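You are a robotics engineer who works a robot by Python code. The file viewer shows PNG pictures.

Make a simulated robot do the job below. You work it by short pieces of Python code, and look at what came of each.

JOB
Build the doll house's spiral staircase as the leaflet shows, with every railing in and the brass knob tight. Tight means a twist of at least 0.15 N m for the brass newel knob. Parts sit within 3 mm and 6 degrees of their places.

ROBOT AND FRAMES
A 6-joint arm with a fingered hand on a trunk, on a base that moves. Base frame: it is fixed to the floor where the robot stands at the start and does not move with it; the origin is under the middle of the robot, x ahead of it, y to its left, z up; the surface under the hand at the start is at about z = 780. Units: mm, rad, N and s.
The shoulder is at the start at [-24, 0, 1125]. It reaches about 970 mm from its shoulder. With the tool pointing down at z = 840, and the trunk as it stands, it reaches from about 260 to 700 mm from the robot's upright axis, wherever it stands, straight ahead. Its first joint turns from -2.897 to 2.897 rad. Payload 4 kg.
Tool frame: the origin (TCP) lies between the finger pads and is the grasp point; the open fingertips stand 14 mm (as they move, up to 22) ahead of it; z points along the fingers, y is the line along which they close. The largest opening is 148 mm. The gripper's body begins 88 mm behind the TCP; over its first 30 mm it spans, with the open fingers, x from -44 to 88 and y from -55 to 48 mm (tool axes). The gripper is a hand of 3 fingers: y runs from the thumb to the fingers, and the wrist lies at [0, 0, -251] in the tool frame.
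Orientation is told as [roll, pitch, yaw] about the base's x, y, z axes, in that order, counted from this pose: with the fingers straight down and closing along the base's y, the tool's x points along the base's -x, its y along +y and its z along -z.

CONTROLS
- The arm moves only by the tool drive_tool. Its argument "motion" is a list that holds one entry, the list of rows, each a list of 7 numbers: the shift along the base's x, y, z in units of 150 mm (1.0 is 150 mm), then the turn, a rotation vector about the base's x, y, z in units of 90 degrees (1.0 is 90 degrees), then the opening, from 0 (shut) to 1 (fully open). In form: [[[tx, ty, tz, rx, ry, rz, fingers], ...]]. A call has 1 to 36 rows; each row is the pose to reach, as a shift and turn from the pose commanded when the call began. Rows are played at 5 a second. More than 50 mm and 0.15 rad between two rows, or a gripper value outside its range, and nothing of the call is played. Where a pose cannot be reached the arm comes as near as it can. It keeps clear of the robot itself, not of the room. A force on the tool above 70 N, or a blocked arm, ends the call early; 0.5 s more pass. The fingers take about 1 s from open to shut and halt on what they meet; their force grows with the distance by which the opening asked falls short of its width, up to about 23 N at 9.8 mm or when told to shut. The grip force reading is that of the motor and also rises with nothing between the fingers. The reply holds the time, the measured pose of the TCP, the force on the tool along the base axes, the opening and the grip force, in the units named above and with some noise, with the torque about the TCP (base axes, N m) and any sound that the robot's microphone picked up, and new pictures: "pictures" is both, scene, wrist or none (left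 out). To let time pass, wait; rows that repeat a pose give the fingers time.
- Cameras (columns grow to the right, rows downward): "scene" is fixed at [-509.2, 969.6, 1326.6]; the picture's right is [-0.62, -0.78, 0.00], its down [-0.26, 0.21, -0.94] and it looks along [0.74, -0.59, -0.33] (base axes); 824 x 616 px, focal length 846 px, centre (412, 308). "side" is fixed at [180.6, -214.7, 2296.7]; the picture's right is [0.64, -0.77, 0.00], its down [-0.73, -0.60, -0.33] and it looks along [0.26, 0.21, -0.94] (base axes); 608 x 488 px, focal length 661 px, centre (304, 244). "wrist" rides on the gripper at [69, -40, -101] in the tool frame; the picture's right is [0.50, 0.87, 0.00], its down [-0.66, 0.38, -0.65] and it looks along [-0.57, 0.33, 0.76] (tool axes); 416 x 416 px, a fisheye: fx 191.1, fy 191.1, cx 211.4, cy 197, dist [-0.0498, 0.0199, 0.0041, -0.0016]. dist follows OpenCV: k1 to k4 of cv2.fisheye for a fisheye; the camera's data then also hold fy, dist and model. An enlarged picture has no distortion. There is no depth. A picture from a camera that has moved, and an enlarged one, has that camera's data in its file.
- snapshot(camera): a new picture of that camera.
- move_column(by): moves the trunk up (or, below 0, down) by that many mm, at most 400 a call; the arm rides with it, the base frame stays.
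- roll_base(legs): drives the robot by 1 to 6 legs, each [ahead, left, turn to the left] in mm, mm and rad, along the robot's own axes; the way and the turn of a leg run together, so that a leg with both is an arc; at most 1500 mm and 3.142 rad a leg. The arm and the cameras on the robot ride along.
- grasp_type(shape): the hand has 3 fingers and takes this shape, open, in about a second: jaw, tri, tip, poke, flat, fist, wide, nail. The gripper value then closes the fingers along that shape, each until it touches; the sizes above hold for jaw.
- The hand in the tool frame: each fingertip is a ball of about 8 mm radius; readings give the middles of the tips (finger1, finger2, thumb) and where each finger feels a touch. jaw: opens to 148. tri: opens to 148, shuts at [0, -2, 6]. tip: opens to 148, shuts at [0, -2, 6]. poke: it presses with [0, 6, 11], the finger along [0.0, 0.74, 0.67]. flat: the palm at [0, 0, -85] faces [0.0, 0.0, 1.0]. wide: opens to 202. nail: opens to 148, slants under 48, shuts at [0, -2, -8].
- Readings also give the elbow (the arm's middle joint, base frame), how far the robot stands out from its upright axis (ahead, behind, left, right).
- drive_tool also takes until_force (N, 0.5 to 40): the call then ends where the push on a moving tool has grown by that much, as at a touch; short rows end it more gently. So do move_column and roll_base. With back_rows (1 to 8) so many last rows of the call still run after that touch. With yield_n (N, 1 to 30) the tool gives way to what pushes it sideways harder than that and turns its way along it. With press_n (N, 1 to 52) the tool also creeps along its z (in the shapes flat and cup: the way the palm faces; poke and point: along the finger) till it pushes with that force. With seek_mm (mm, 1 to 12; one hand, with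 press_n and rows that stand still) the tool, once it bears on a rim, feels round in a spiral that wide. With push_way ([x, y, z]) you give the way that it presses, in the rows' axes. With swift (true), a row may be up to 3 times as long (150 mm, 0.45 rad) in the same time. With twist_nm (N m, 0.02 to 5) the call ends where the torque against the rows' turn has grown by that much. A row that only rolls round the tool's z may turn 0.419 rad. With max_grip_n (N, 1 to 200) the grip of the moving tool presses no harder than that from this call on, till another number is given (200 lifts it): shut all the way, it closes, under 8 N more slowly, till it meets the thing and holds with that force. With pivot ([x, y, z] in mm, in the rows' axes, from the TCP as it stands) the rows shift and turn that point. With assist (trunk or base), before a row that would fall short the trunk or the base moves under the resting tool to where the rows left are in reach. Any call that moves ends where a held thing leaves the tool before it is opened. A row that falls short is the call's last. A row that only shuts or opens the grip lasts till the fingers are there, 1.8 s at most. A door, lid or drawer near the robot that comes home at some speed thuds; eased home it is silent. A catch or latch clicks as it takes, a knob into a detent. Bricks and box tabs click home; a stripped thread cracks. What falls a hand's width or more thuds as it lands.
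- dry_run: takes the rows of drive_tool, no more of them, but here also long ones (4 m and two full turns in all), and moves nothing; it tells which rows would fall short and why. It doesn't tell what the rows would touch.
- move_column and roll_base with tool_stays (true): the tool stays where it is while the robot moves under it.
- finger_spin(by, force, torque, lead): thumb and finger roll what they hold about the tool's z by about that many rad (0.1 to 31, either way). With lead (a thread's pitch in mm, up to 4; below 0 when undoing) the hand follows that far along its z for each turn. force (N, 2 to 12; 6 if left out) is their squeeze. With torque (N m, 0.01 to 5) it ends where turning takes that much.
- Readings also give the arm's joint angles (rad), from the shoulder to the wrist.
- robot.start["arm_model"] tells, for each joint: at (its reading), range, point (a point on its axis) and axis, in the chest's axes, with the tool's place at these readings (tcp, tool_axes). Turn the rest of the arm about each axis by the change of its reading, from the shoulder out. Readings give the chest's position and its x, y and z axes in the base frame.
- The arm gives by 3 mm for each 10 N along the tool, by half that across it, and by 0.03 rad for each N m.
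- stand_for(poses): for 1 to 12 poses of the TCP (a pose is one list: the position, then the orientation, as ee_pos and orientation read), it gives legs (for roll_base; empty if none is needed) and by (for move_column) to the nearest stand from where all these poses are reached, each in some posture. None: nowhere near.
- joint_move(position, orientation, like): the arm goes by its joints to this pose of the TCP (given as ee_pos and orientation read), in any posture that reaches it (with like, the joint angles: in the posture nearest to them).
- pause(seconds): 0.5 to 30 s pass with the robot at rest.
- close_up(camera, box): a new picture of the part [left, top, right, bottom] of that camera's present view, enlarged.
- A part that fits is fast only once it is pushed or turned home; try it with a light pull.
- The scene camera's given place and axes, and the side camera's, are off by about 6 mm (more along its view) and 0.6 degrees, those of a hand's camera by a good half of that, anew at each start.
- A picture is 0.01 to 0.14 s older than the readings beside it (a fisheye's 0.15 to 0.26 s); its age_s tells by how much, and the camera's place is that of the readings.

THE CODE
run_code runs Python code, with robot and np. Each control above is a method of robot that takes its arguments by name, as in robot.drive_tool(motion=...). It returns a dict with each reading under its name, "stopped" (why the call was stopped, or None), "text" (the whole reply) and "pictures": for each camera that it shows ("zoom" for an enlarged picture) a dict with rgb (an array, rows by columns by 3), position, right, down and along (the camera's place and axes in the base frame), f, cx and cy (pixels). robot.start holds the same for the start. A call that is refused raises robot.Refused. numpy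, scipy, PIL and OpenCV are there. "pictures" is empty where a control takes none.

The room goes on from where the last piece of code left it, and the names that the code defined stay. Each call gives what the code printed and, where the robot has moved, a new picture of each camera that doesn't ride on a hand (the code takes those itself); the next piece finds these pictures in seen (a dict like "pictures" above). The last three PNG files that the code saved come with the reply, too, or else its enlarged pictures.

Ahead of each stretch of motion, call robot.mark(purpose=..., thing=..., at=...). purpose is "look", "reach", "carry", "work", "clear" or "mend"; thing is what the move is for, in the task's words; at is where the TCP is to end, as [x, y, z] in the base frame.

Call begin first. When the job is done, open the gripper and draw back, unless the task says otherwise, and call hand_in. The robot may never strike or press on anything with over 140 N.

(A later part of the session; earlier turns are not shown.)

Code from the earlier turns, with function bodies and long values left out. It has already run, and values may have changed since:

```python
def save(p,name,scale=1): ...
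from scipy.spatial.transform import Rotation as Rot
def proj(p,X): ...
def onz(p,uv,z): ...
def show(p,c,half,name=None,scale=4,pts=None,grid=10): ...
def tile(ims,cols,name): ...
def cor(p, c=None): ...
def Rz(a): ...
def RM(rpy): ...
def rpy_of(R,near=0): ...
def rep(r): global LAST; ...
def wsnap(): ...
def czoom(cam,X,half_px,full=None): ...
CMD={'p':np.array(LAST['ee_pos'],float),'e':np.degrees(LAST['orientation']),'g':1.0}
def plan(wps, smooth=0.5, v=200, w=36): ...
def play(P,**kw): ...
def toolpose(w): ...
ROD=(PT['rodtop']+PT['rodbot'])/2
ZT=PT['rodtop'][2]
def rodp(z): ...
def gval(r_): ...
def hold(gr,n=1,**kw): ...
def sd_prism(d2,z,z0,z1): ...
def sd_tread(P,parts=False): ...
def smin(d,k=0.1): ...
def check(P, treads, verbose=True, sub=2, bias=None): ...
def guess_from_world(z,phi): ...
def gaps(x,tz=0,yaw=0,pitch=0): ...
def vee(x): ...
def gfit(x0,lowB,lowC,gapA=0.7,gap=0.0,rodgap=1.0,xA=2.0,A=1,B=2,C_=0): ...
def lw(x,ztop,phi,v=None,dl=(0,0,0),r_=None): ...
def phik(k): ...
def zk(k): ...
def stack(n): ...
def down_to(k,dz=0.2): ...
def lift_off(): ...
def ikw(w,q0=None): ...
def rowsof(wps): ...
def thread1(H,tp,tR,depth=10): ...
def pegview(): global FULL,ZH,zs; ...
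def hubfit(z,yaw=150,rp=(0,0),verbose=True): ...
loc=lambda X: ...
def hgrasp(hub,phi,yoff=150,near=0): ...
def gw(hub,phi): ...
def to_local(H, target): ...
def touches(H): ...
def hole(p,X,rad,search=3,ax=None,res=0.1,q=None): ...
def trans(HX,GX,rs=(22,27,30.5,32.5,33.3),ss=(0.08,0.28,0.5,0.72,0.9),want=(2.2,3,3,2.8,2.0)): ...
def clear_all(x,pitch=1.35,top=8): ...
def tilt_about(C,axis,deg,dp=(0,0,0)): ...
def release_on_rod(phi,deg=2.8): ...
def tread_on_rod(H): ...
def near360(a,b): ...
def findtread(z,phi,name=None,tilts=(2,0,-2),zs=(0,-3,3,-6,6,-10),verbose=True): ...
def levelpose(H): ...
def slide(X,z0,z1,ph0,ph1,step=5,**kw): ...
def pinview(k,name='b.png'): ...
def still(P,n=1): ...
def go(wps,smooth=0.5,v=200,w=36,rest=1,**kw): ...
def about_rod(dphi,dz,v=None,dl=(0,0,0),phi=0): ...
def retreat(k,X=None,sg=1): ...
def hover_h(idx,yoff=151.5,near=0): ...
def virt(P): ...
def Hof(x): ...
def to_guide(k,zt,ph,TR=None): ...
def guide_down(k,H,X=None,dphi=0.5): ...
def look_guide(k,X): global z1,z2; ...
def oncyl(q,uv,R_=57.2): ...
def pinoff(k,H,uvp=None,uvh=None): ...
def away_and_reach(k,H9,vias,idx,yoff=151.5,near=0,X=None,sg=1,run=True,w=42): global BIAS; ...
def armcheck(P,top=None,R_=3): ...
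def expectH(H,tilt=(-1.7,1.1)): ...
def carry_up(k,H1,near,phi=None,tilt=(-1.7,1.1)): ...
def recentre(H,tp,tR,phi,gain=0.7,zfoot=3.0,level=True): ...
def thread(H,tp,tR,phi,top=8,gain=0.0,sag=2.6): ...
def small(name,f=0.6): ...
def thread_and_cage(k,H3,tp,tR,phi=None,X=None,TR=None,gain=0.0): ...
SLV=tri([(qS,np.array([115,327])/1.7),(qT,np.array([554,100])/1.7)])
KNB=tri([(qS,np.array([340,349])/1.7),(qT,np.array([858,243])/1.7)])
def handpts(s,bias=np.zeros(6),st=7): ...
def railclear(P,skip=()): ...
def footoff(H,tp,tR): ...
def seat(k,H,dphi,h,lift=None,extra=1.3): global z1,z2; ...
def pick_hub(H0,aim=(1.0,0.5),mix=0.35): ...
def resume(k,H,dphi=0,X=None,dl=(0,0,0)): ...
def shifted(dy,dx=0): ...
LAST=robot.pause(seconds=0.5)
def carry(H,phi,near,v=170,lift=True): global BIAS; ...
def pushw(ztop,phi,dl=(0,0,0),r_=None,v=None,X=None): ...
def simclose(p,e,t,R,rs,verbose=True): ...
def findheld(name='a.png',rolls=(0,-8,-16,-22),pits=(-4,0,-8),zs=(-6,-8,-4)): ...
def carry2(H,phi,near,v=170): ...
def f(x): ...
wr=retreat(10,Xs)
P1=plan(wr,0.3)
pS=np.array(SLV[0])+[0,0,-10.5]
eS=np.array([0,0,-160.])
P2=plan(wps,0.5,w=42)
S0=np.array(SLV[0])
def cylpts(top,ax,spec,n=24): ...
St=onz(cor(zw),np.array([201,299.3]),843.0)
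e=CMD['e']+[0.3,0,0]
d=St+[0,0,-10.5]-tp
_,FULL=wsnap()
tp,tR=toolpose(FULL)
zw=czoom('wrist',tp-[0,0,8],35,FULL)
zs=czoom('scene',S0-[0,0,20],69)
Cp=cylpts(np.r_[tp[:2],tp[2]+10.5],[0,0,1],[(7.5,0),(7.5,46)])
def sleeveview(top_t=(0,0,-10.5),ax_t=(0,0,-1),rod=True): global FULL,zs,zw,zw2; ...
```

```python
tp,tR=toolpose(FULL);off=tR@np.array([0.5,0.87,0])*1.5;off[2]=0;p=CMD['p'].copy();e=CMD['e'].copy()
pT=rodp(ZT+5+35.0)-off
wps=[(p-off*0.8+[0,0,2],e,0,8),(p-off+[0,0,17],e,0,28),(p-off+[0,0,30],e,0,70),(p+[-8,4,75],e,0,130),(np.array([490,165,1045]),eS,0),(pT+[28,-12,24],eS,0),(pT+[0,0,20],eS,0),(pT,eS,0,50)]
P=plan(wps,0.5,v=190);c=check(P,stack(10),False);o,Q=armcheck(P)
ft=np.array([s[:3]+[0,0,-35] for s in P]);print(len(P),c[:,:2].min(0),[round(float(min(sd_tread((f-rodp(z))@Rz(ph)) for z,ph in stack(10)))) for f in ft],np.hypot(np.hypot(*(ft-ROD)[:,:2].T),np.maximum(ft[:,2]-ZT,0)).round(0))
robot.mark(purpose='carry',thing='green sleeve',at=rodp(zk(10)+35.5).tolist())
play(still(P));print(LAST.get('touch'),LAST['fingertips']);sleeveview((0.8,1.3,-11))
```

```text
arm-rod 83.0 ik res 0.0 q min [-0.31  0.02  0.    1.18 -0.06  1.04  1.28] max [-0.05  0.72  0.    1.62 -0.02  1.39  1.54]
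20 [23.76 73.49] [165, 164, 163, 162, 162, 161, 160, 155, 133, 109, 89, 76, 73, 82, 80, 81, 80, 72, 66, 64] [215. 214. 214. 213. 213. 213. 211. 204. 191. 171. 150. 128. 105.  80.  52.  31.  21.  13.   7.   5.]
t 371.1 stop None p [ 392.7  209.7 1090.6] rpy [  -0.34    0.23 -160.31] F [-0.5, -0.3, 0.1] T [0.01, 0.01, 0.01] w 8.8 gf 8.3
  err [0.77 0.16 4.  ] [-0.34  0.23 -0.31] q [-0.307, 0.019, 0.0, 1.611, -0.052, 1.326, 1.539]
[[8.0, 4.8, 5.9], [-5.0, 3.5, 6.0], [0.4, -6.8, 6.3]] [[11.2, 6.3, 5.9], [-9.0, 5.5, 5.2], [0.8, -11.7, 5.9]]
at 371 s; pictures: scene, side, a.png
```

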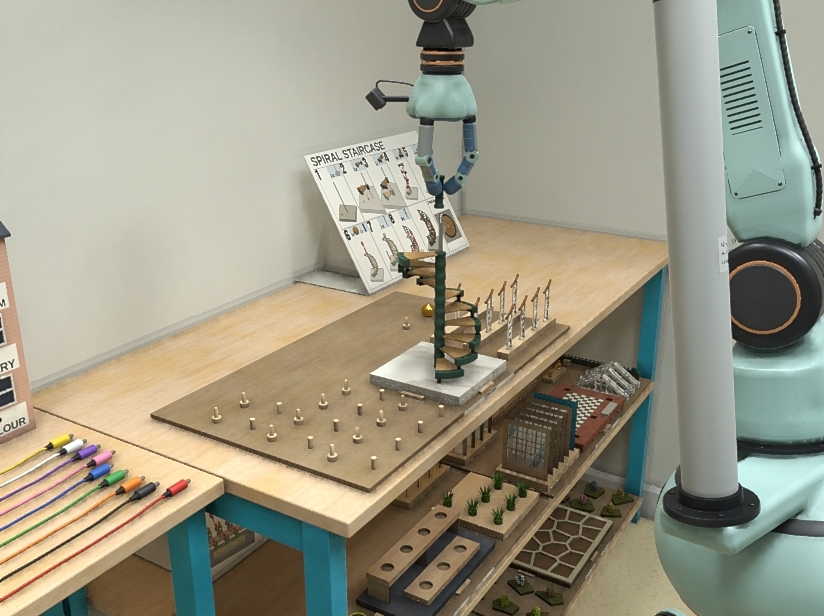

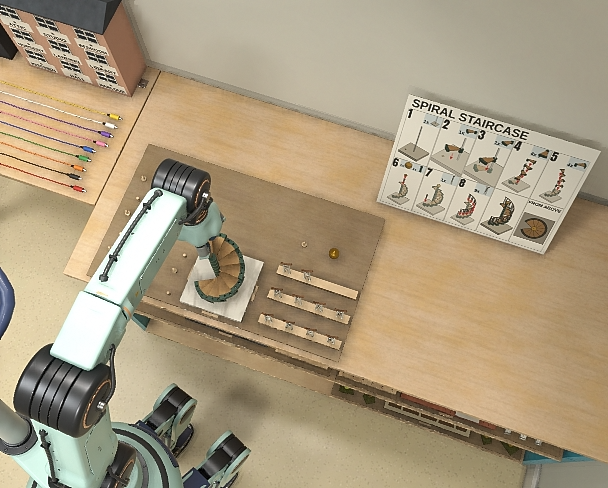

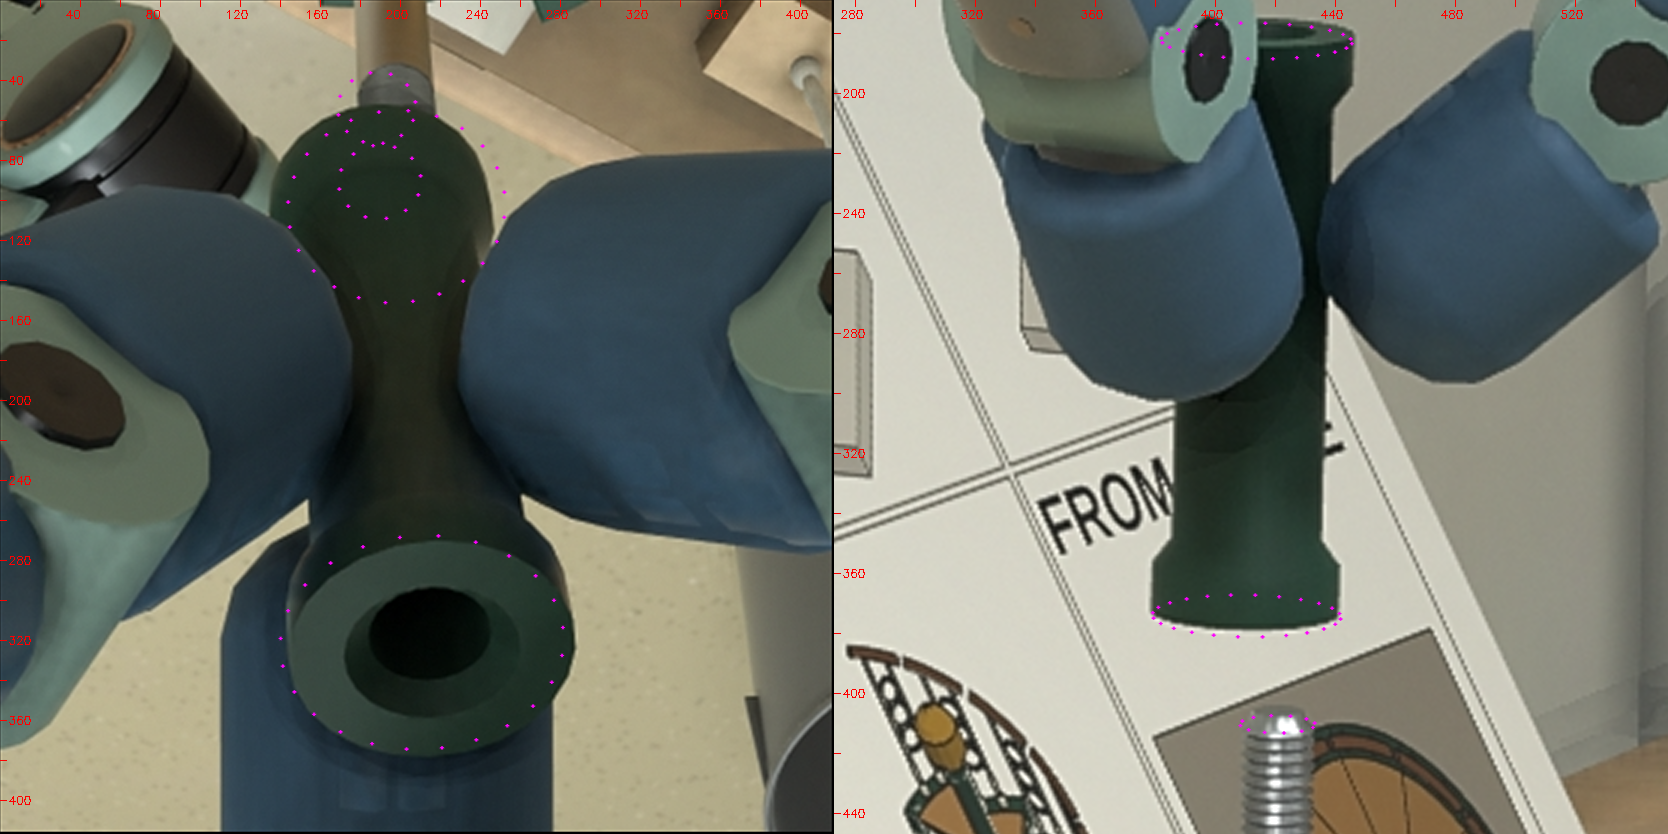

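```python
tp,tR=toolpose(FULL);wr_=tR@np.array([0.5,0.866,0]);wr_[2]=0;sr=np.array([-0.64,-0.77,0])
foot=tp+tR@np.array([0.3,0.4,34.5]);Q=Rot.from_rotvec(np.radians(1.6)*np.cross(wr_,[0,0,1])).as_matrix();print(Q@[0,0,1],wr_)
dp=foot+Q@(tp-foot)-tp+(1.2*wr_+2.7*sr)*0.85+[0,0,-5.5];e=rpy_of(Q@RM(CMD['e']),CMD['e'][2]);print(dp,e)
go([(CMD['p']+dp,e,0,14)],0.2,w=12);sleeveview((1.0,1.7,-11),(0.0157,0.027,-1))
```

```text
[-0.02  0.02  1.  ] [ 0.76 -0.65  0.  ]
[-1.43 -1.8  -5.52] [   1.39    0.79 -159.99]
t 372.2 stop None p [ 391.8  209.7 1083.8] rpy [   0.69    1.03 -160.2 ] F [0.8, -0.8, -0.4] T [-0.01, 0.03, -0.01] w 8.8 gf 7.5
  err [1.29 1.97 2.72] [-0.7   0.24 -0.21] q [-0.316, 0.01, 0.0, 1.639, -0.073, 1.297, 1.555]
at 372 s; pictures: scene, side, a.png
```

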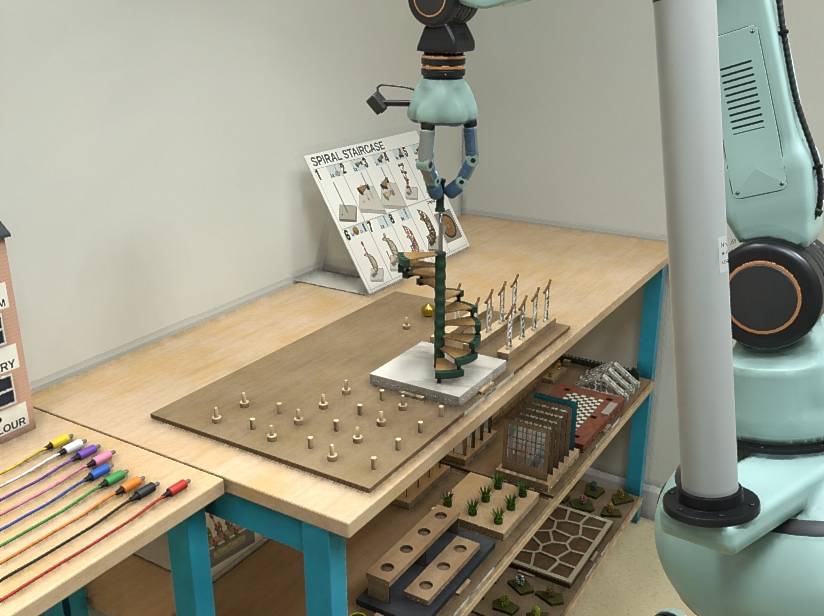

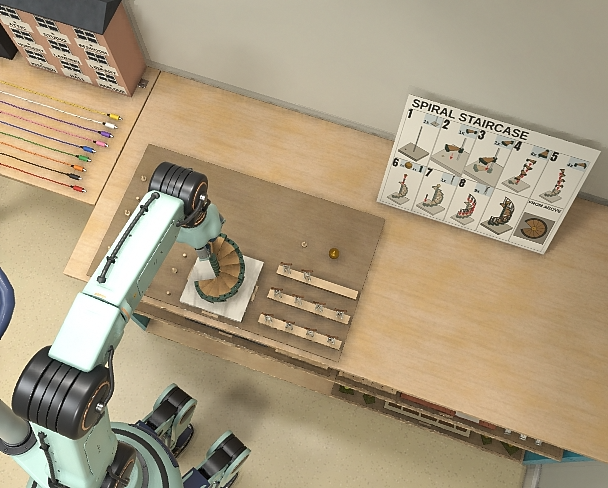

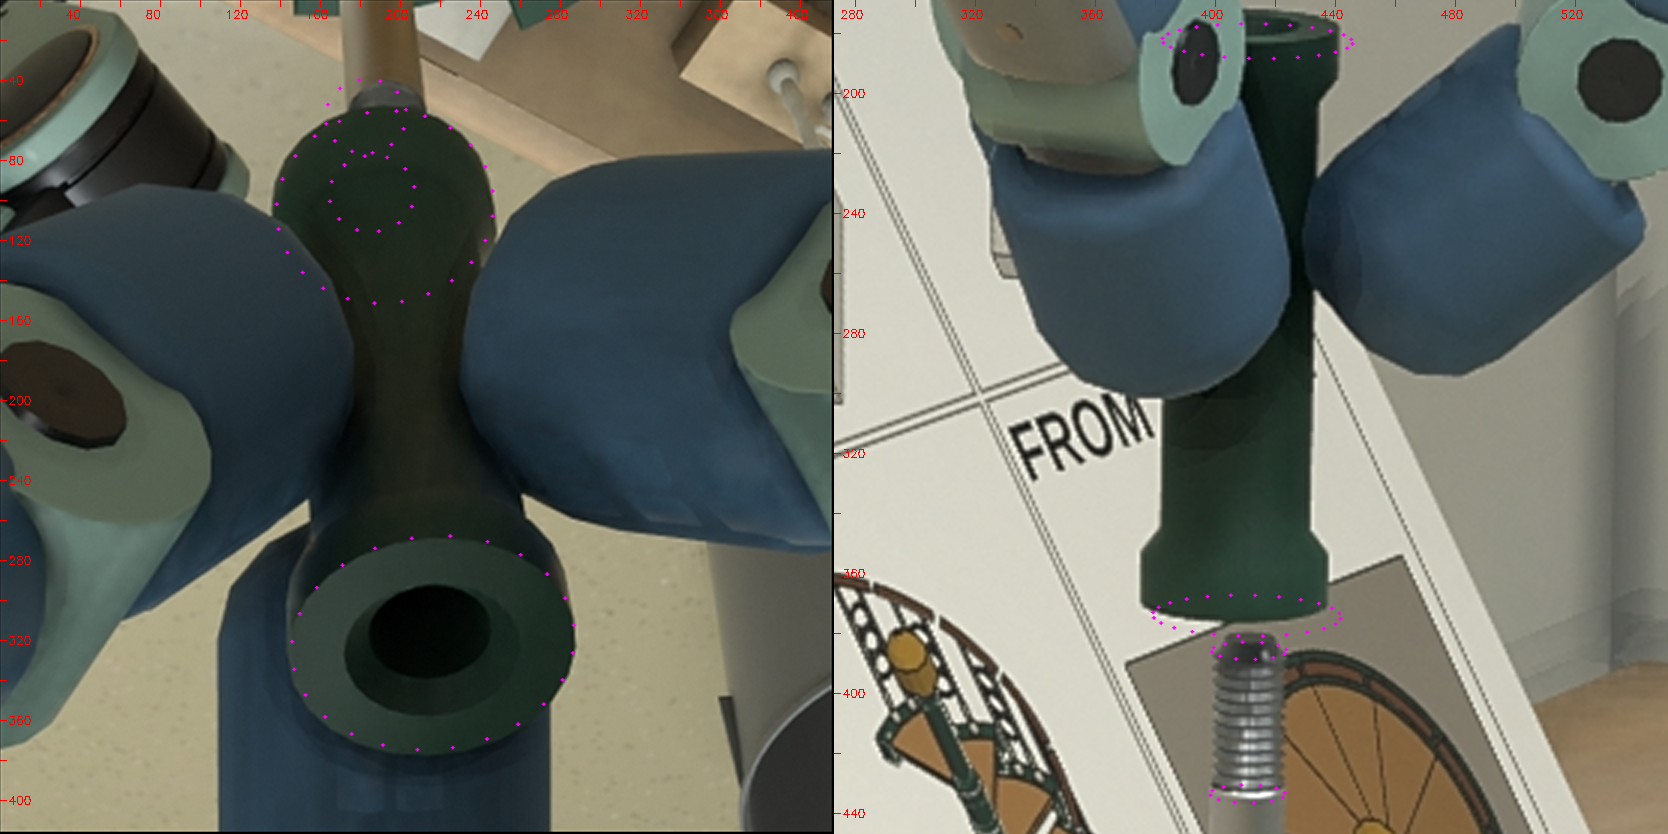

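```python
p=CMD['p']+1.0*sr+0.3*wr_;e=CMD['e'].copy();e2=e+[-0.3,-0.5,0]
r=go([(p-[0,0,2],e,0,8),(p-[0,0,12],e,0,16),(p-[0,0,55],e2,0,25),(p-[0,0,65],e2,0,10)],0.2,until_force=6,rest=1)
print(LAST.get('touch'));sleeveview((1.0,1.7,-11),(0.01,0.02,-1));save(czoom('scene',rodp(zk(10)+10),69),'b.png')
```

```text
t 376.2 stop stopped in row 17: the force on the tool changed by as much as was asked; the commanded pose now lies on the row's line, as far along as the tool got p [ 390.7  208.6 1028.4] rpy [   0.69    0.97 -160.31] F [-0.1, 0.1, 2.6] T [-0.01, 0.0, 0.0] w 7.6 gf 5.4
t: 376.2
ee_pos: [390.7, 208.6, 1028.4]
orientation: [0.012, 0.017, -2.798]
force: [-0.1, 0.1, 2.6]
torque: [-0.01, 0.0, 0.0]
grip_width: 7.6
gripper_force: 5.4
shape: jaw
fingertips: [[10.8, 5.0, 4.5], [-7.2, 2.4, 4.8], [-0.2, -9.2, 4.6]]
joint angles: [-0.305, 0.038, 0.0, 1.766, -0.075, 1.14, 1.557]
elbow: [71.7, 106.1, 1381.5]
joints allow a turn about the tool's z of: [1.396, -4.538]
trunk tra
None
at 378 s; pictures: scene, side, a.png, b.png
```

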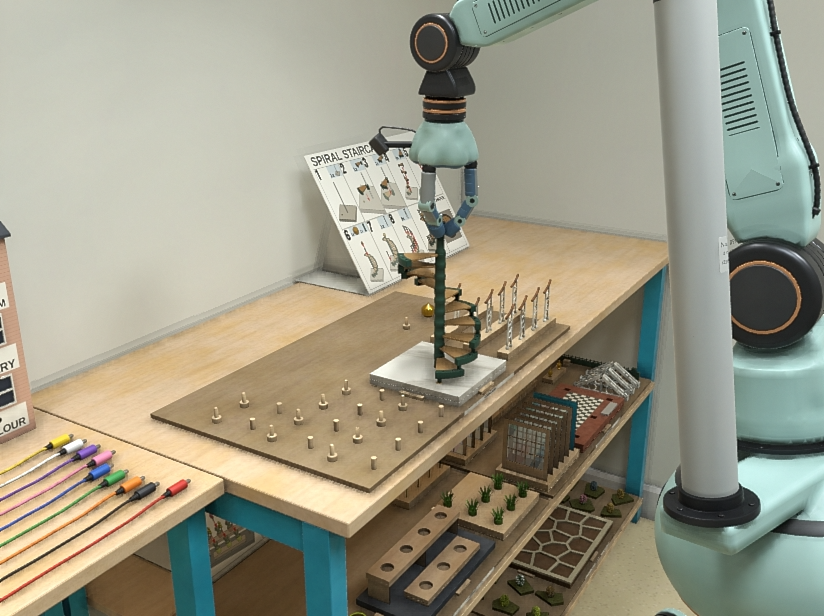

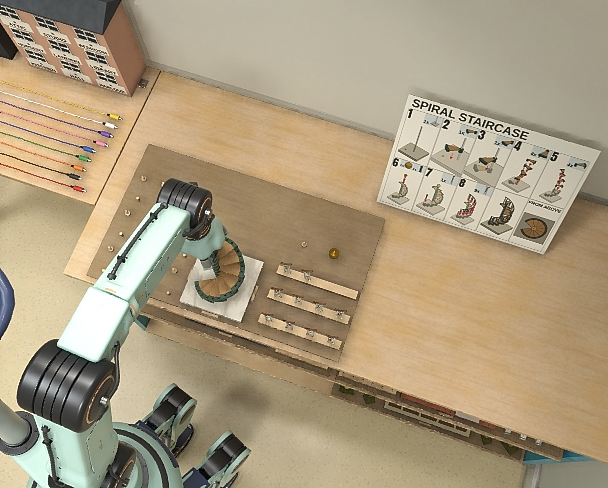

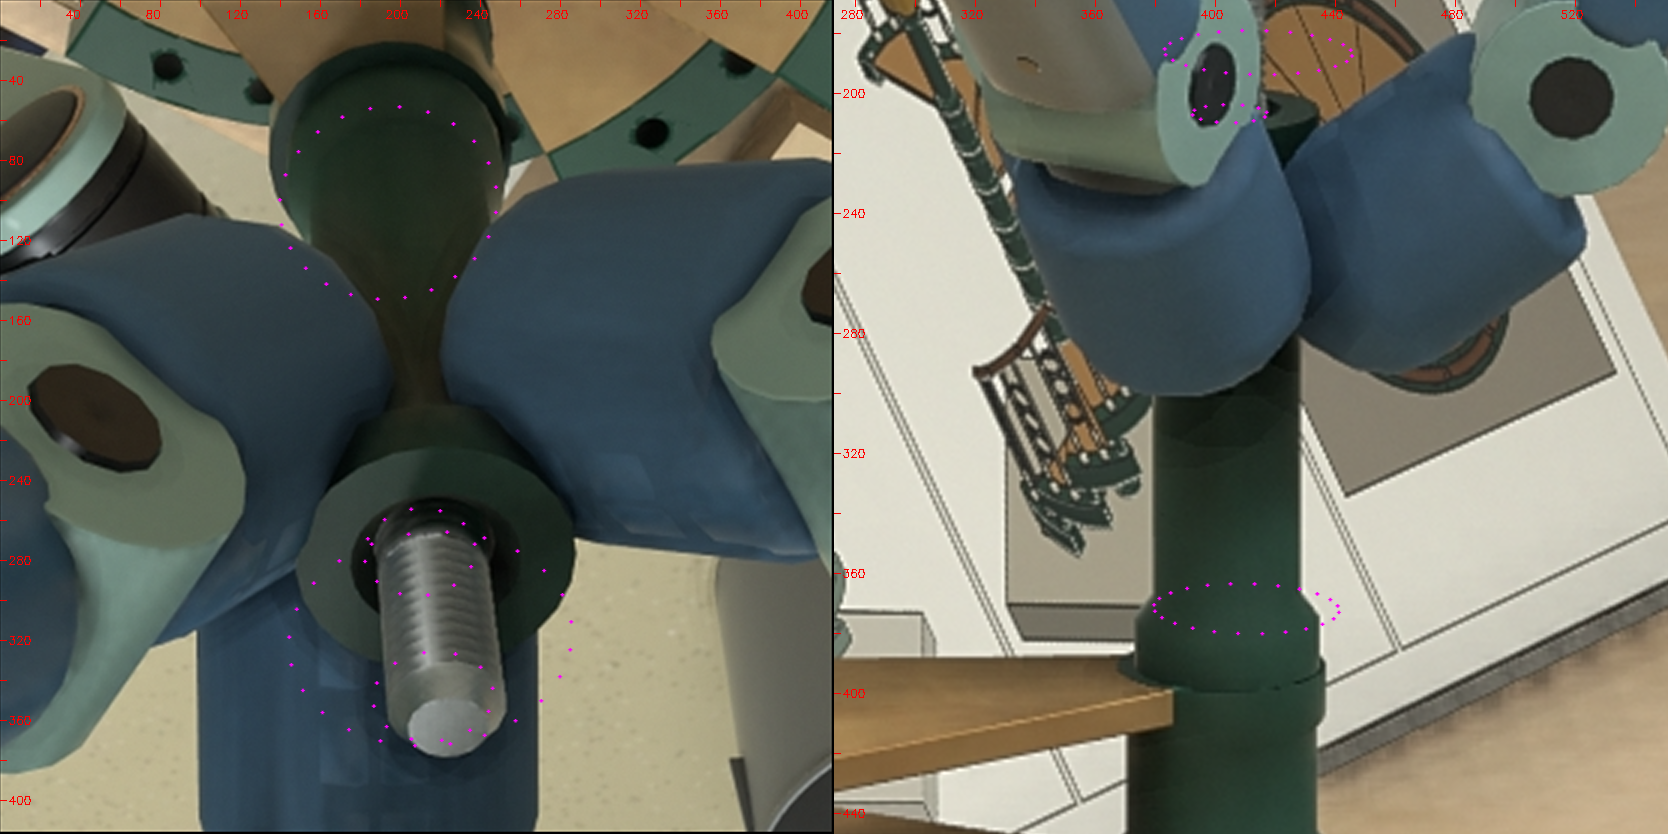

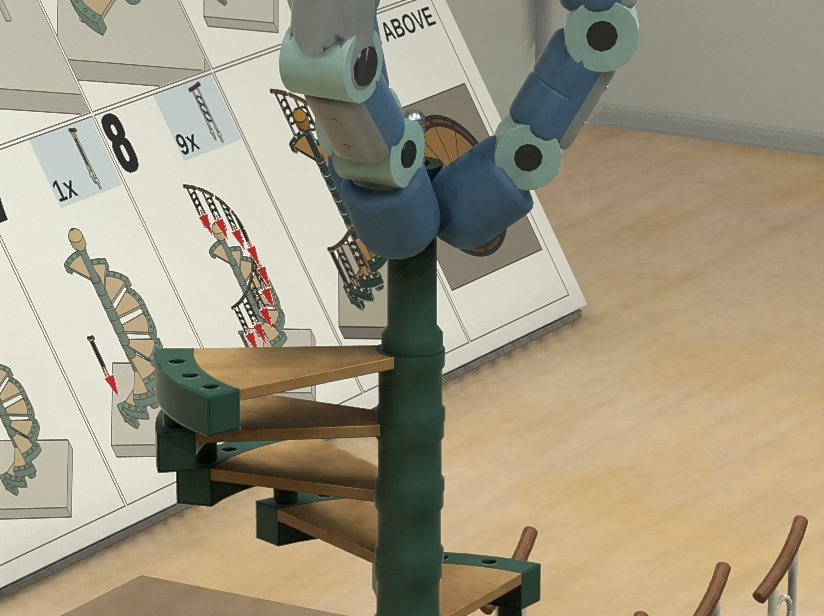

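```python
print(LAST['text'])
robot.mark(purpose='clear',thing='green sleeve',at=rodp(ZT+35).tolist())
hold(gval(21),n=2);print(LAST.get('touch'),LAST['fingertips']);sleeveview((1.0,1.7,-5.5),(0.01,0.02,-1))
```

```text
t: 376.2
ee_pos: [390.7, 208.6, 1028.4]
orientation: [0.012, 0.017, -2.798]
force: [-0.1, 0.1, 2.6]
torque: [-0.01, 0.0, 0.0]
grip_width: 7.6
gripper_force: 5.4
shape: jaw
fingertips: [[10.8, 5.0, 4.5], [-7.2, 2.4, 4.8], [-0.2, -9.2, 4.6]]
joint angles: [-0.305, 0.038, 0.0, 1.766, -0.075, 1.14, 1.557]
elbow: [71.7, 106.1, 1381.5]
joints allow a turn about the tool's z of: [1.396, -4.538]
trunk travel left (down, up): [-176.0, 141.0]
robot x, y, heading: [-9.8, 88.2, -0.003]
stands out: [474.0, 313.0, 336.0, 260.0]
chest position: [-78.3, 90.6, 1030.9]
chest axes: [[0.9823, 0.0, -0.1871], [0.0, 1.0, 0.0], [0.1871, 0.0, 0.9823]]
stops so far: 1, the hardest at 78 N
stopped in row 17: the force on the tool changed by as much as was asked; the commanded pose now lies on the row's line, as far along as the tool got
t 378.9 stop None p [ 390.3  208.4 1026.3] rpy [   0.52    0.4  -160.26] F [-0.9, 0.6, 0.1] T [0.01, -0.01, -0.02] w 25.5 gf 0.0
  err [-0.4 -0.2 -2.1] [-0.17 -0.57  0.06] q [-0.305, 0.044, 0.0, 1.763, -0.073, 1.147, 1.557]
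None [[17.8, 11.3, 5.5], [-18.1, 11.1, 6.2], [0.0, -21.0, 5.5]]
at 379 s; pictures: scene, side, a.png
```

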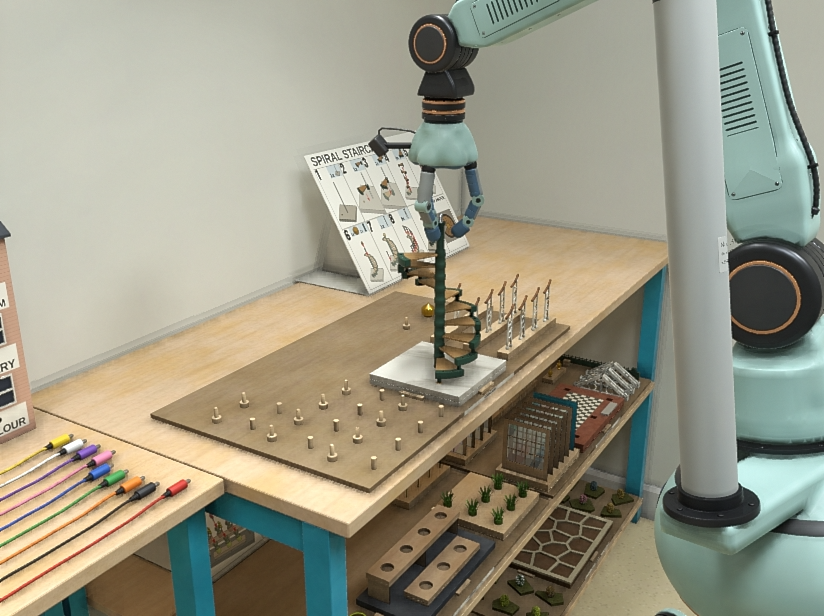

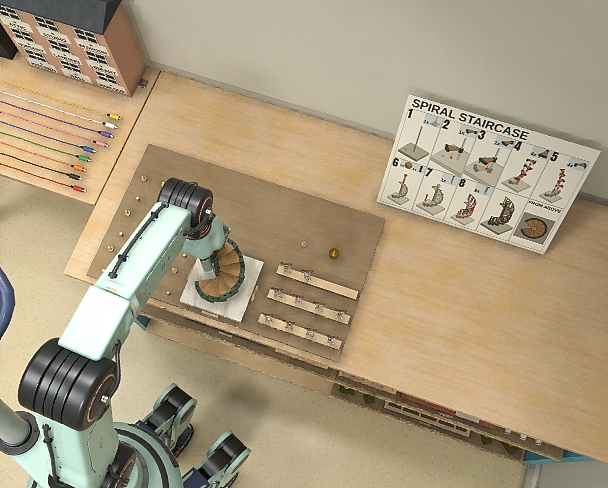

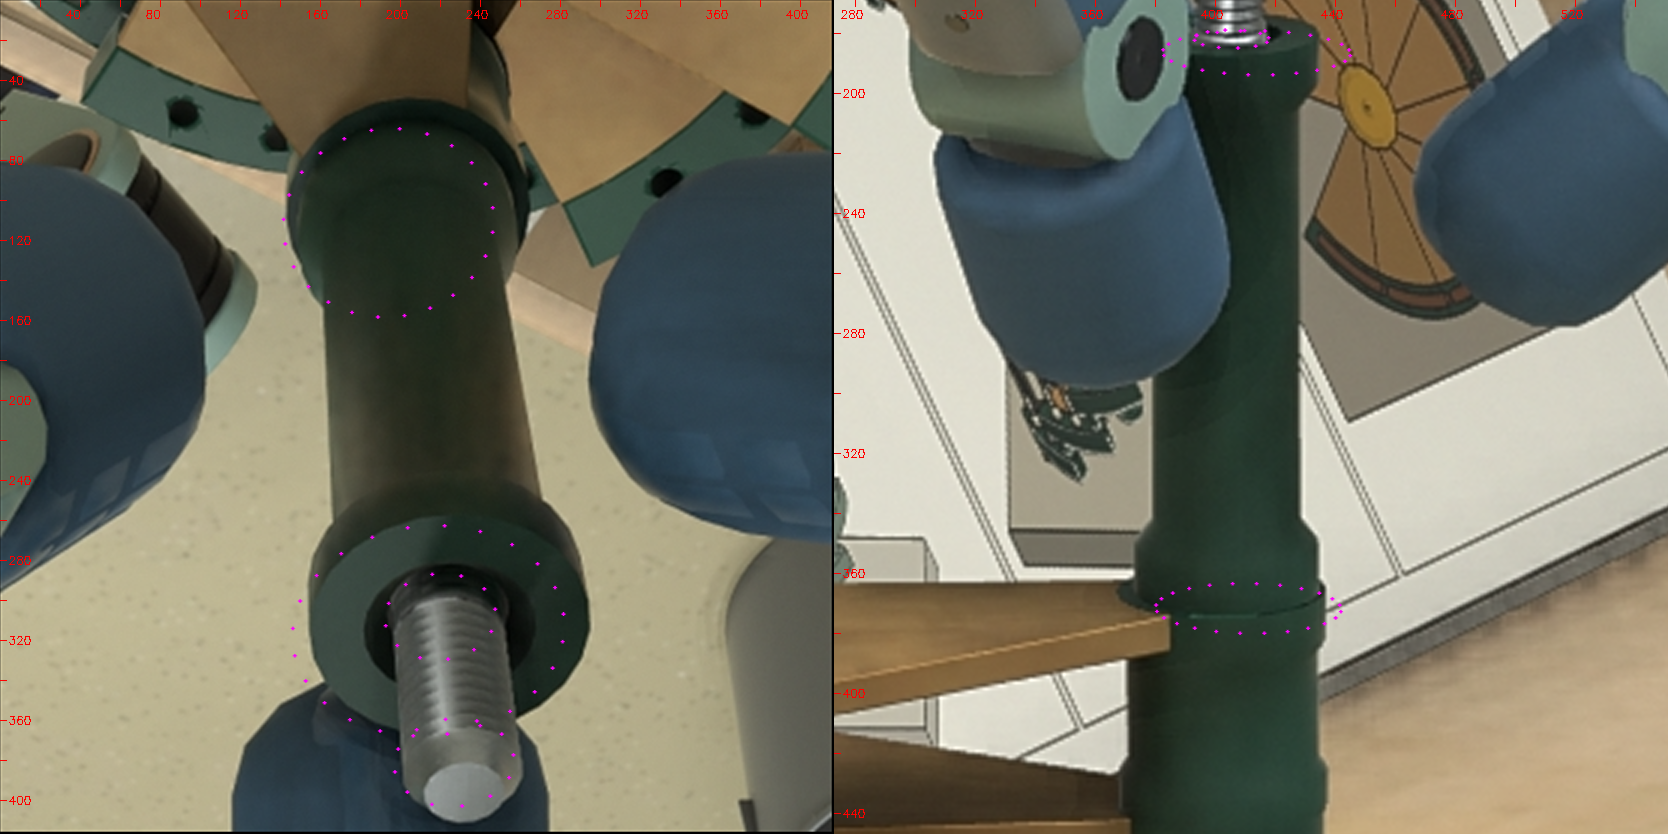

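```python
p=CMD['p'].copy();eS=np.array([0,0,-160.])
P=plan([(p+[0.8,0,10],None,None,40),(np.r_[ROD[:2],1066],eS,gval(24),90),(np.r_[ROD[:2]+[22,-12],1078],eS,gval(30),110)],0.3)
c=check(P,stack(10));play(P)
r=robot.grasp_type(shape='tip');rep(r);print(r['text']);CMD['g']=1.0
```

```text
rod [ 8.5  8.9 10.4 13.9 17.9 21.6]
  tread [29.7 34.6 45.1 58.7 69.8 75.7]
  base min 206.7
t 380.4 stop None p [ 414.8  196.3 1075.8] rpy [   0.     -0.34 -159.74] F [0.2, -0.2, 0.7] T [0.03, -0.02, -0.04] w 42.6 gf 0.1
  err [-0.28 -0.26 -2.2 ] [ 0.   -0.34  0.26] q [-0.26, 0.075, 0.0, 1.571, -0.051, 1.321, 1.485]
t 381.3 stop None p [ 414.7  196.3 1075.7] rpy [   0.06   -0.34 -159.74] F [-0.1, 0.6, -0.1] T [-0.02, 0.04, -0.01] w 140.8 gf 0.0
t: 381.3
ee_pos: [414.7, 196.3, 1075.7]
orientation: [0.001, -0.006, -2.788]
force: [-0.1, 0.6, -0.1]
torque: [-0.02, 0.04, -0.01]
grip_width: 140.8
gripper_force: 0.0
shape: tip
fingertips: [[69.8, 40.2, 6.2], [-69.8, 41.8, 6.1], [-0.4, -80.6, 7.1]]
joint angles: [-0.26, 0.075, 0.0, 1.571, -0.052, 1.319, 1.487]
elbow: [81.4, 106.8, 1378.9]
trunk travel left (down, up): [-176.0, 141.0]
robot x, y, heading: [-9.8, 88.2, -0.003]
stands out: [514.0, 313.0, 336.0, 260.0]
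chest position: [-78.2, 90.6, 1030.9]
chest axes: [[0.9823, 0.0, -0.1872], [0.0, 1.0, 0.0], [0.1872, 0.0, 0.9823]]
stops so far: 1, the hardest at 78 N
at 381 s; pictures: scene, side
```

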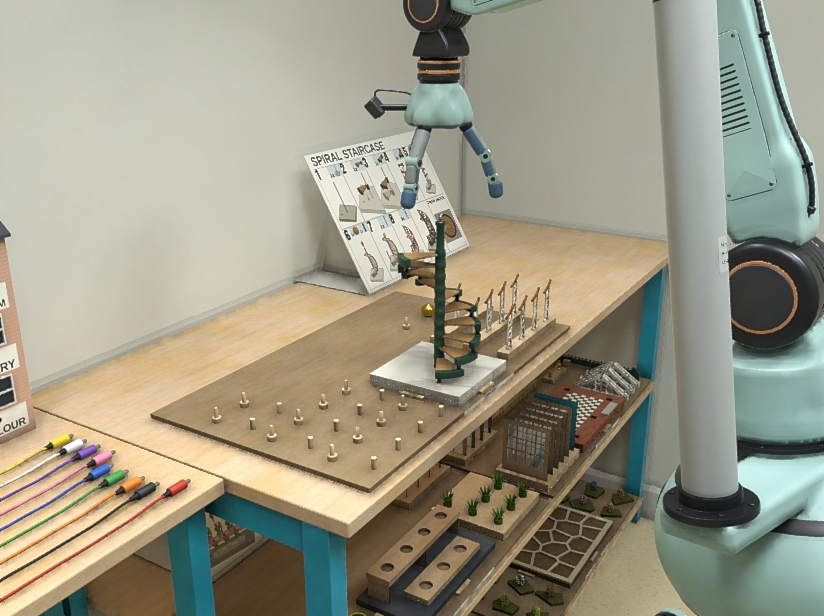

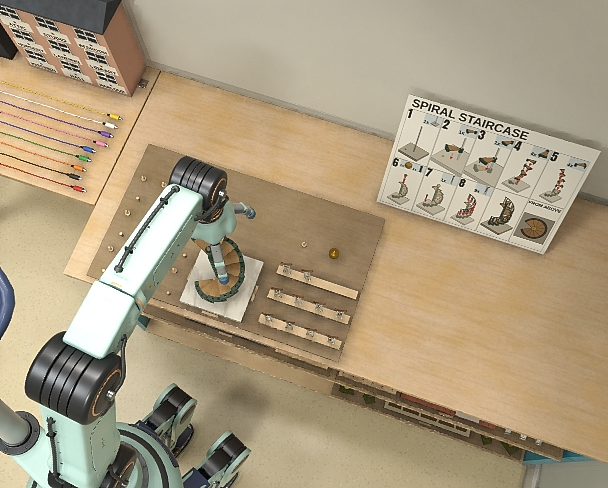

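```python
K0=np.array(KNB[0]);pK=np.r_[K0[:2],805.6]
P=plan([(np.array([480,155,1065]),eS,gval(50)),(np.array([580,75,950]),eS,gval(29)),(pK+[-3,2,58],eS,gval(27)),(pK+[0,0,30],eS,gval(27),70)],0.5,v=210)
c=check(P,stack(10),False);o,Q=armcheck(P);rc=railclear(P);print(len(P),c[:,:2].min(0),rc.min())
robot.mark(purpose='reach',thing='brass knob',at=pK.tolist())
if c[:,:2].min()>10 and rc.min()>10:
    play(still(P))
    KSPEC=[(0.05,0),(12.5,9.7),(12.5,21.7),(7.75,26.7)]
    def knobview(tipw,ax=(0,0,1),rod=False):
        global FULL,zw,zs
        _,FULL=wsnap();ax=np.array(ax,float)
        zw=czoom('wrist',tipw-ax*16,35,FULL);zs=czoom('scene',tipw-ax*20,69)
        Cp=cylpts(tipw,ax,KSPEC)
        if rod: Cp=np.r_[Cp,cylpts(rodp(ZT),[0,0,1],[(3,1),(7.5,12.7)],12)]
        tile([show(zw,(208,208),208,None,2,proj(cor(zw),Cp),20),show(zs,(412,308),104,None,4,proj(cor(zs),Cp),20)],2,'a.png')
    knobview(K0)
```

```text
arm-rod 118.0 ik res 0.0 q min [-0.25  0.09  0.    1.01 -0.05  1.14  1.15] max [0.06 0.81 0.   1.55 0.01 1.34 1.48]
14 [36.09 68.8 ] 40.62601725269014
t 384.4 stop None p [615.6  49.7 833.2] rpy [   0.     -0.34 -159.74] F [0.4, 0.1, 0.0] T [0.0, -0.01, 0.0] w 38.3 gf 0.1
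  err [ 1.07 -0.21 -2.4 ] [ 0.   -0.34  0.26] q [0.063, 0.819, 0.0, 0.995, 0.009, 1.147, 1.152]
at 384 s; pictures: scene, side, a.png
```

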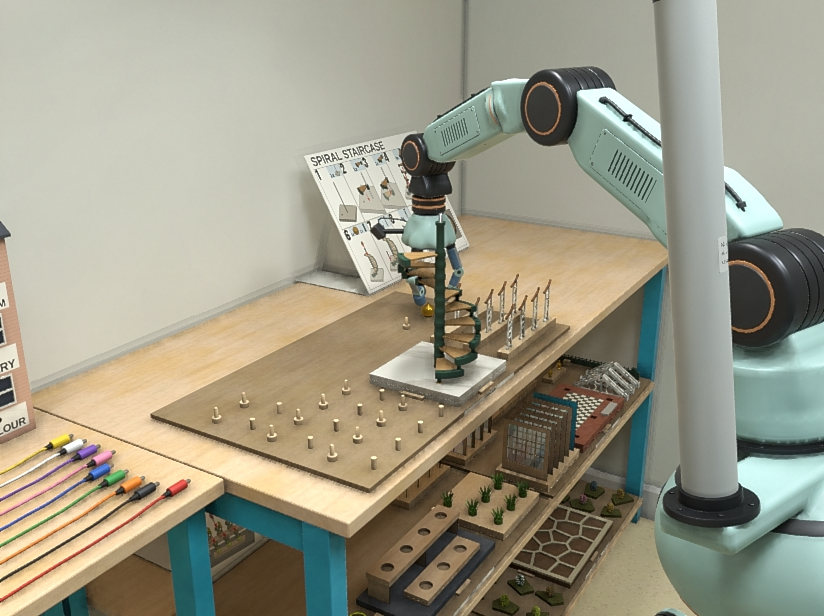

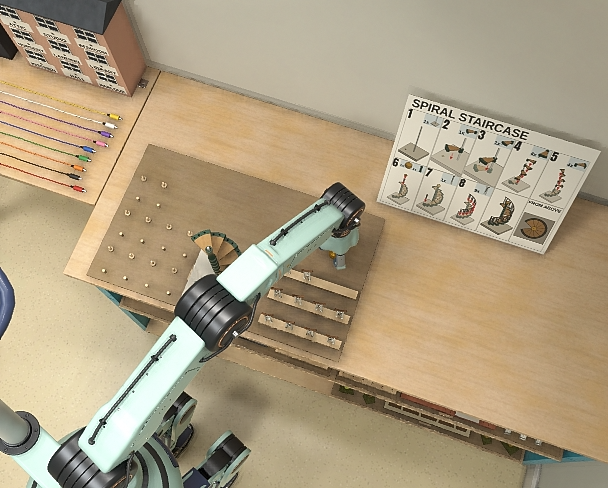

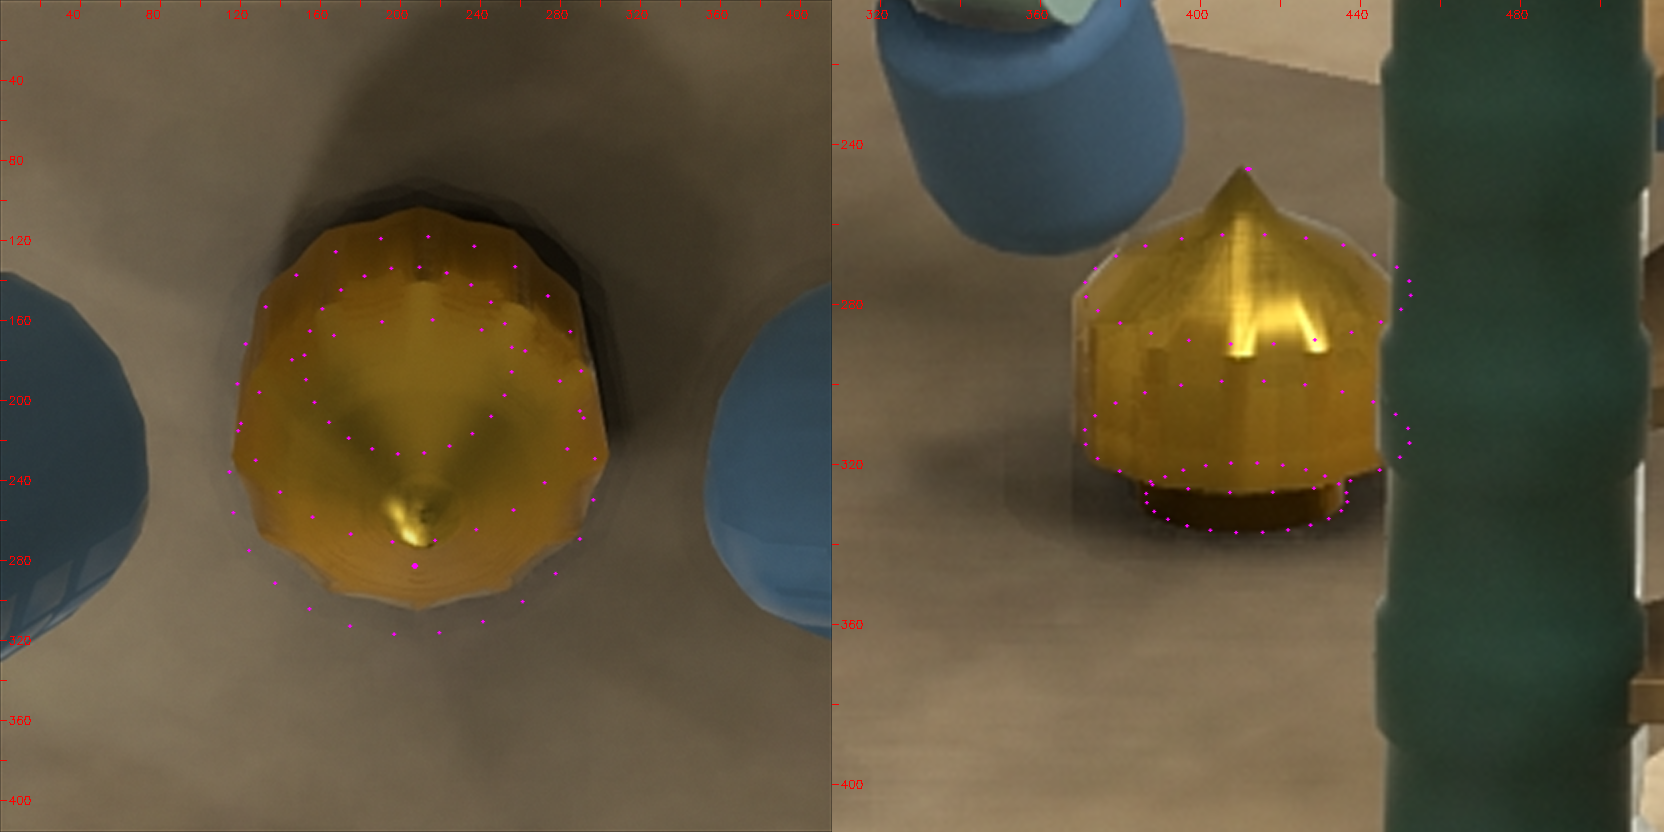

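```python
tp,tR=toolpose(zw);Kt=onz(cor(zw),np.array([210.3,269.8]),816.8);print(Kt,Kt-tp,tp)
d=np.r_[Kt[:2],805.7]-tp;print(d)
r=go([(CMD['p']+d*[1,1,0.4],None,None,25),(CMD['p']+d,None,gval(24),25)],0.3,until_force=2.5)
tp,tR=toolpose(wsnap()[1]);KSPEC=[(0.05,0),(12.9,9.9),(12.9,21.8),(7.75,26.8)];knobview(tp+[0,0,11.1]);print(LAST.get('touch'))
```

```text
[616.13  51.31 816.8 ] [  0.49   0.99 -17.33] [615.64  50.32 834.13]
[  0.49   0.99 -28.43]
t 386.4 stop None p [617.3  50.1 804.2] rpy [   0.06   -0.34 -159.74] F [-0.2, 0.3, 0.4] T [0.01, 0.02, -0.01] w 33.5 gf 0.0
  err [ 2.28 -0.8  -2.97] [ 0.06 -0.34  0.26] q [0.059, 0.857, 0.0, 1.004, 0.009, 1.098, 1.155]
None
at 386 s; pictures: scene, side, a.png
```

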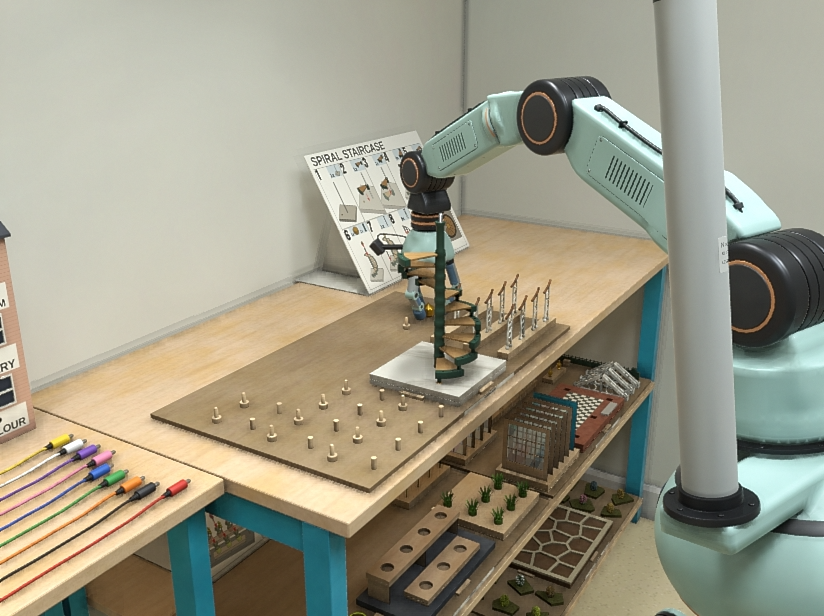

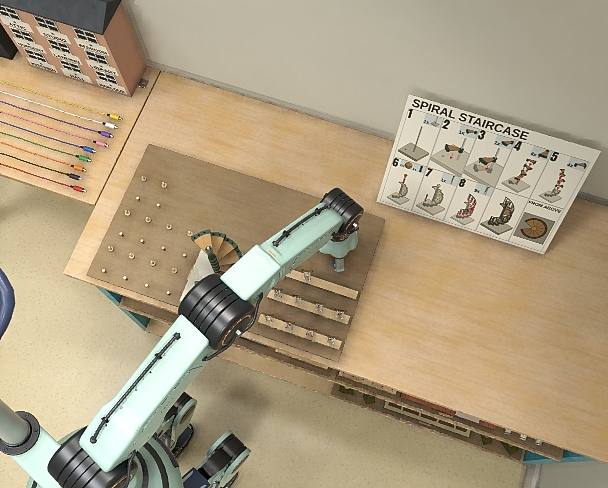

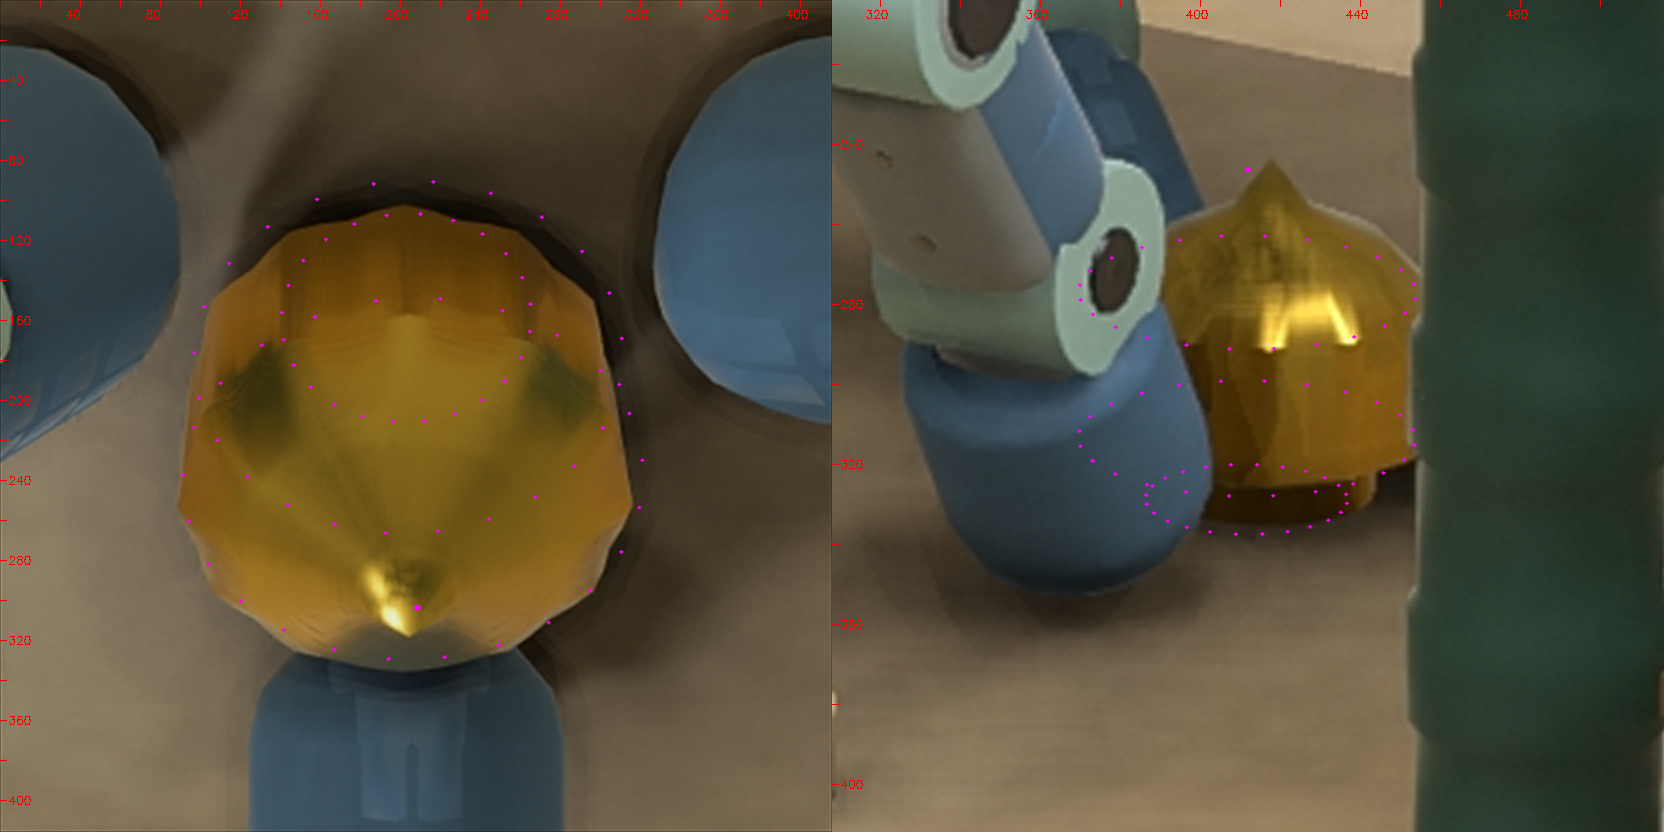

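```python
hold(0,max_grip_n=12);print(LAST.get('touch'),LAST['fingertips'])
tp,tR=toolpose(wsnap()[1]);knobview(tp+[0,0,12])
```

```text
t 387.5 stop None p [617.1  50.2 804.3] rpy [   0.06   -0.34 -159.74] F [0.0, -0.3, -0.2] T [0.02, -0.01, 0.02] w 22.2 gf 8.2
  err [ 2.08 -0.7  -2.87] [ 0.06 -0.34  0.26] q [0.059, 0.857, 0.0, 1.005, 0.009, 1.098, 1.155]
[[9.7, 4.9, 5.0], [-12.4, 5.6, 6.3], [-1.1, -12.4, 5.4]] [[14.9, 8.1, 4.4], [-16.0, 9.7, 5.9], [0.1, -17.7, 6.1]]
at 388 s; pictures: scene, side, a.png
```

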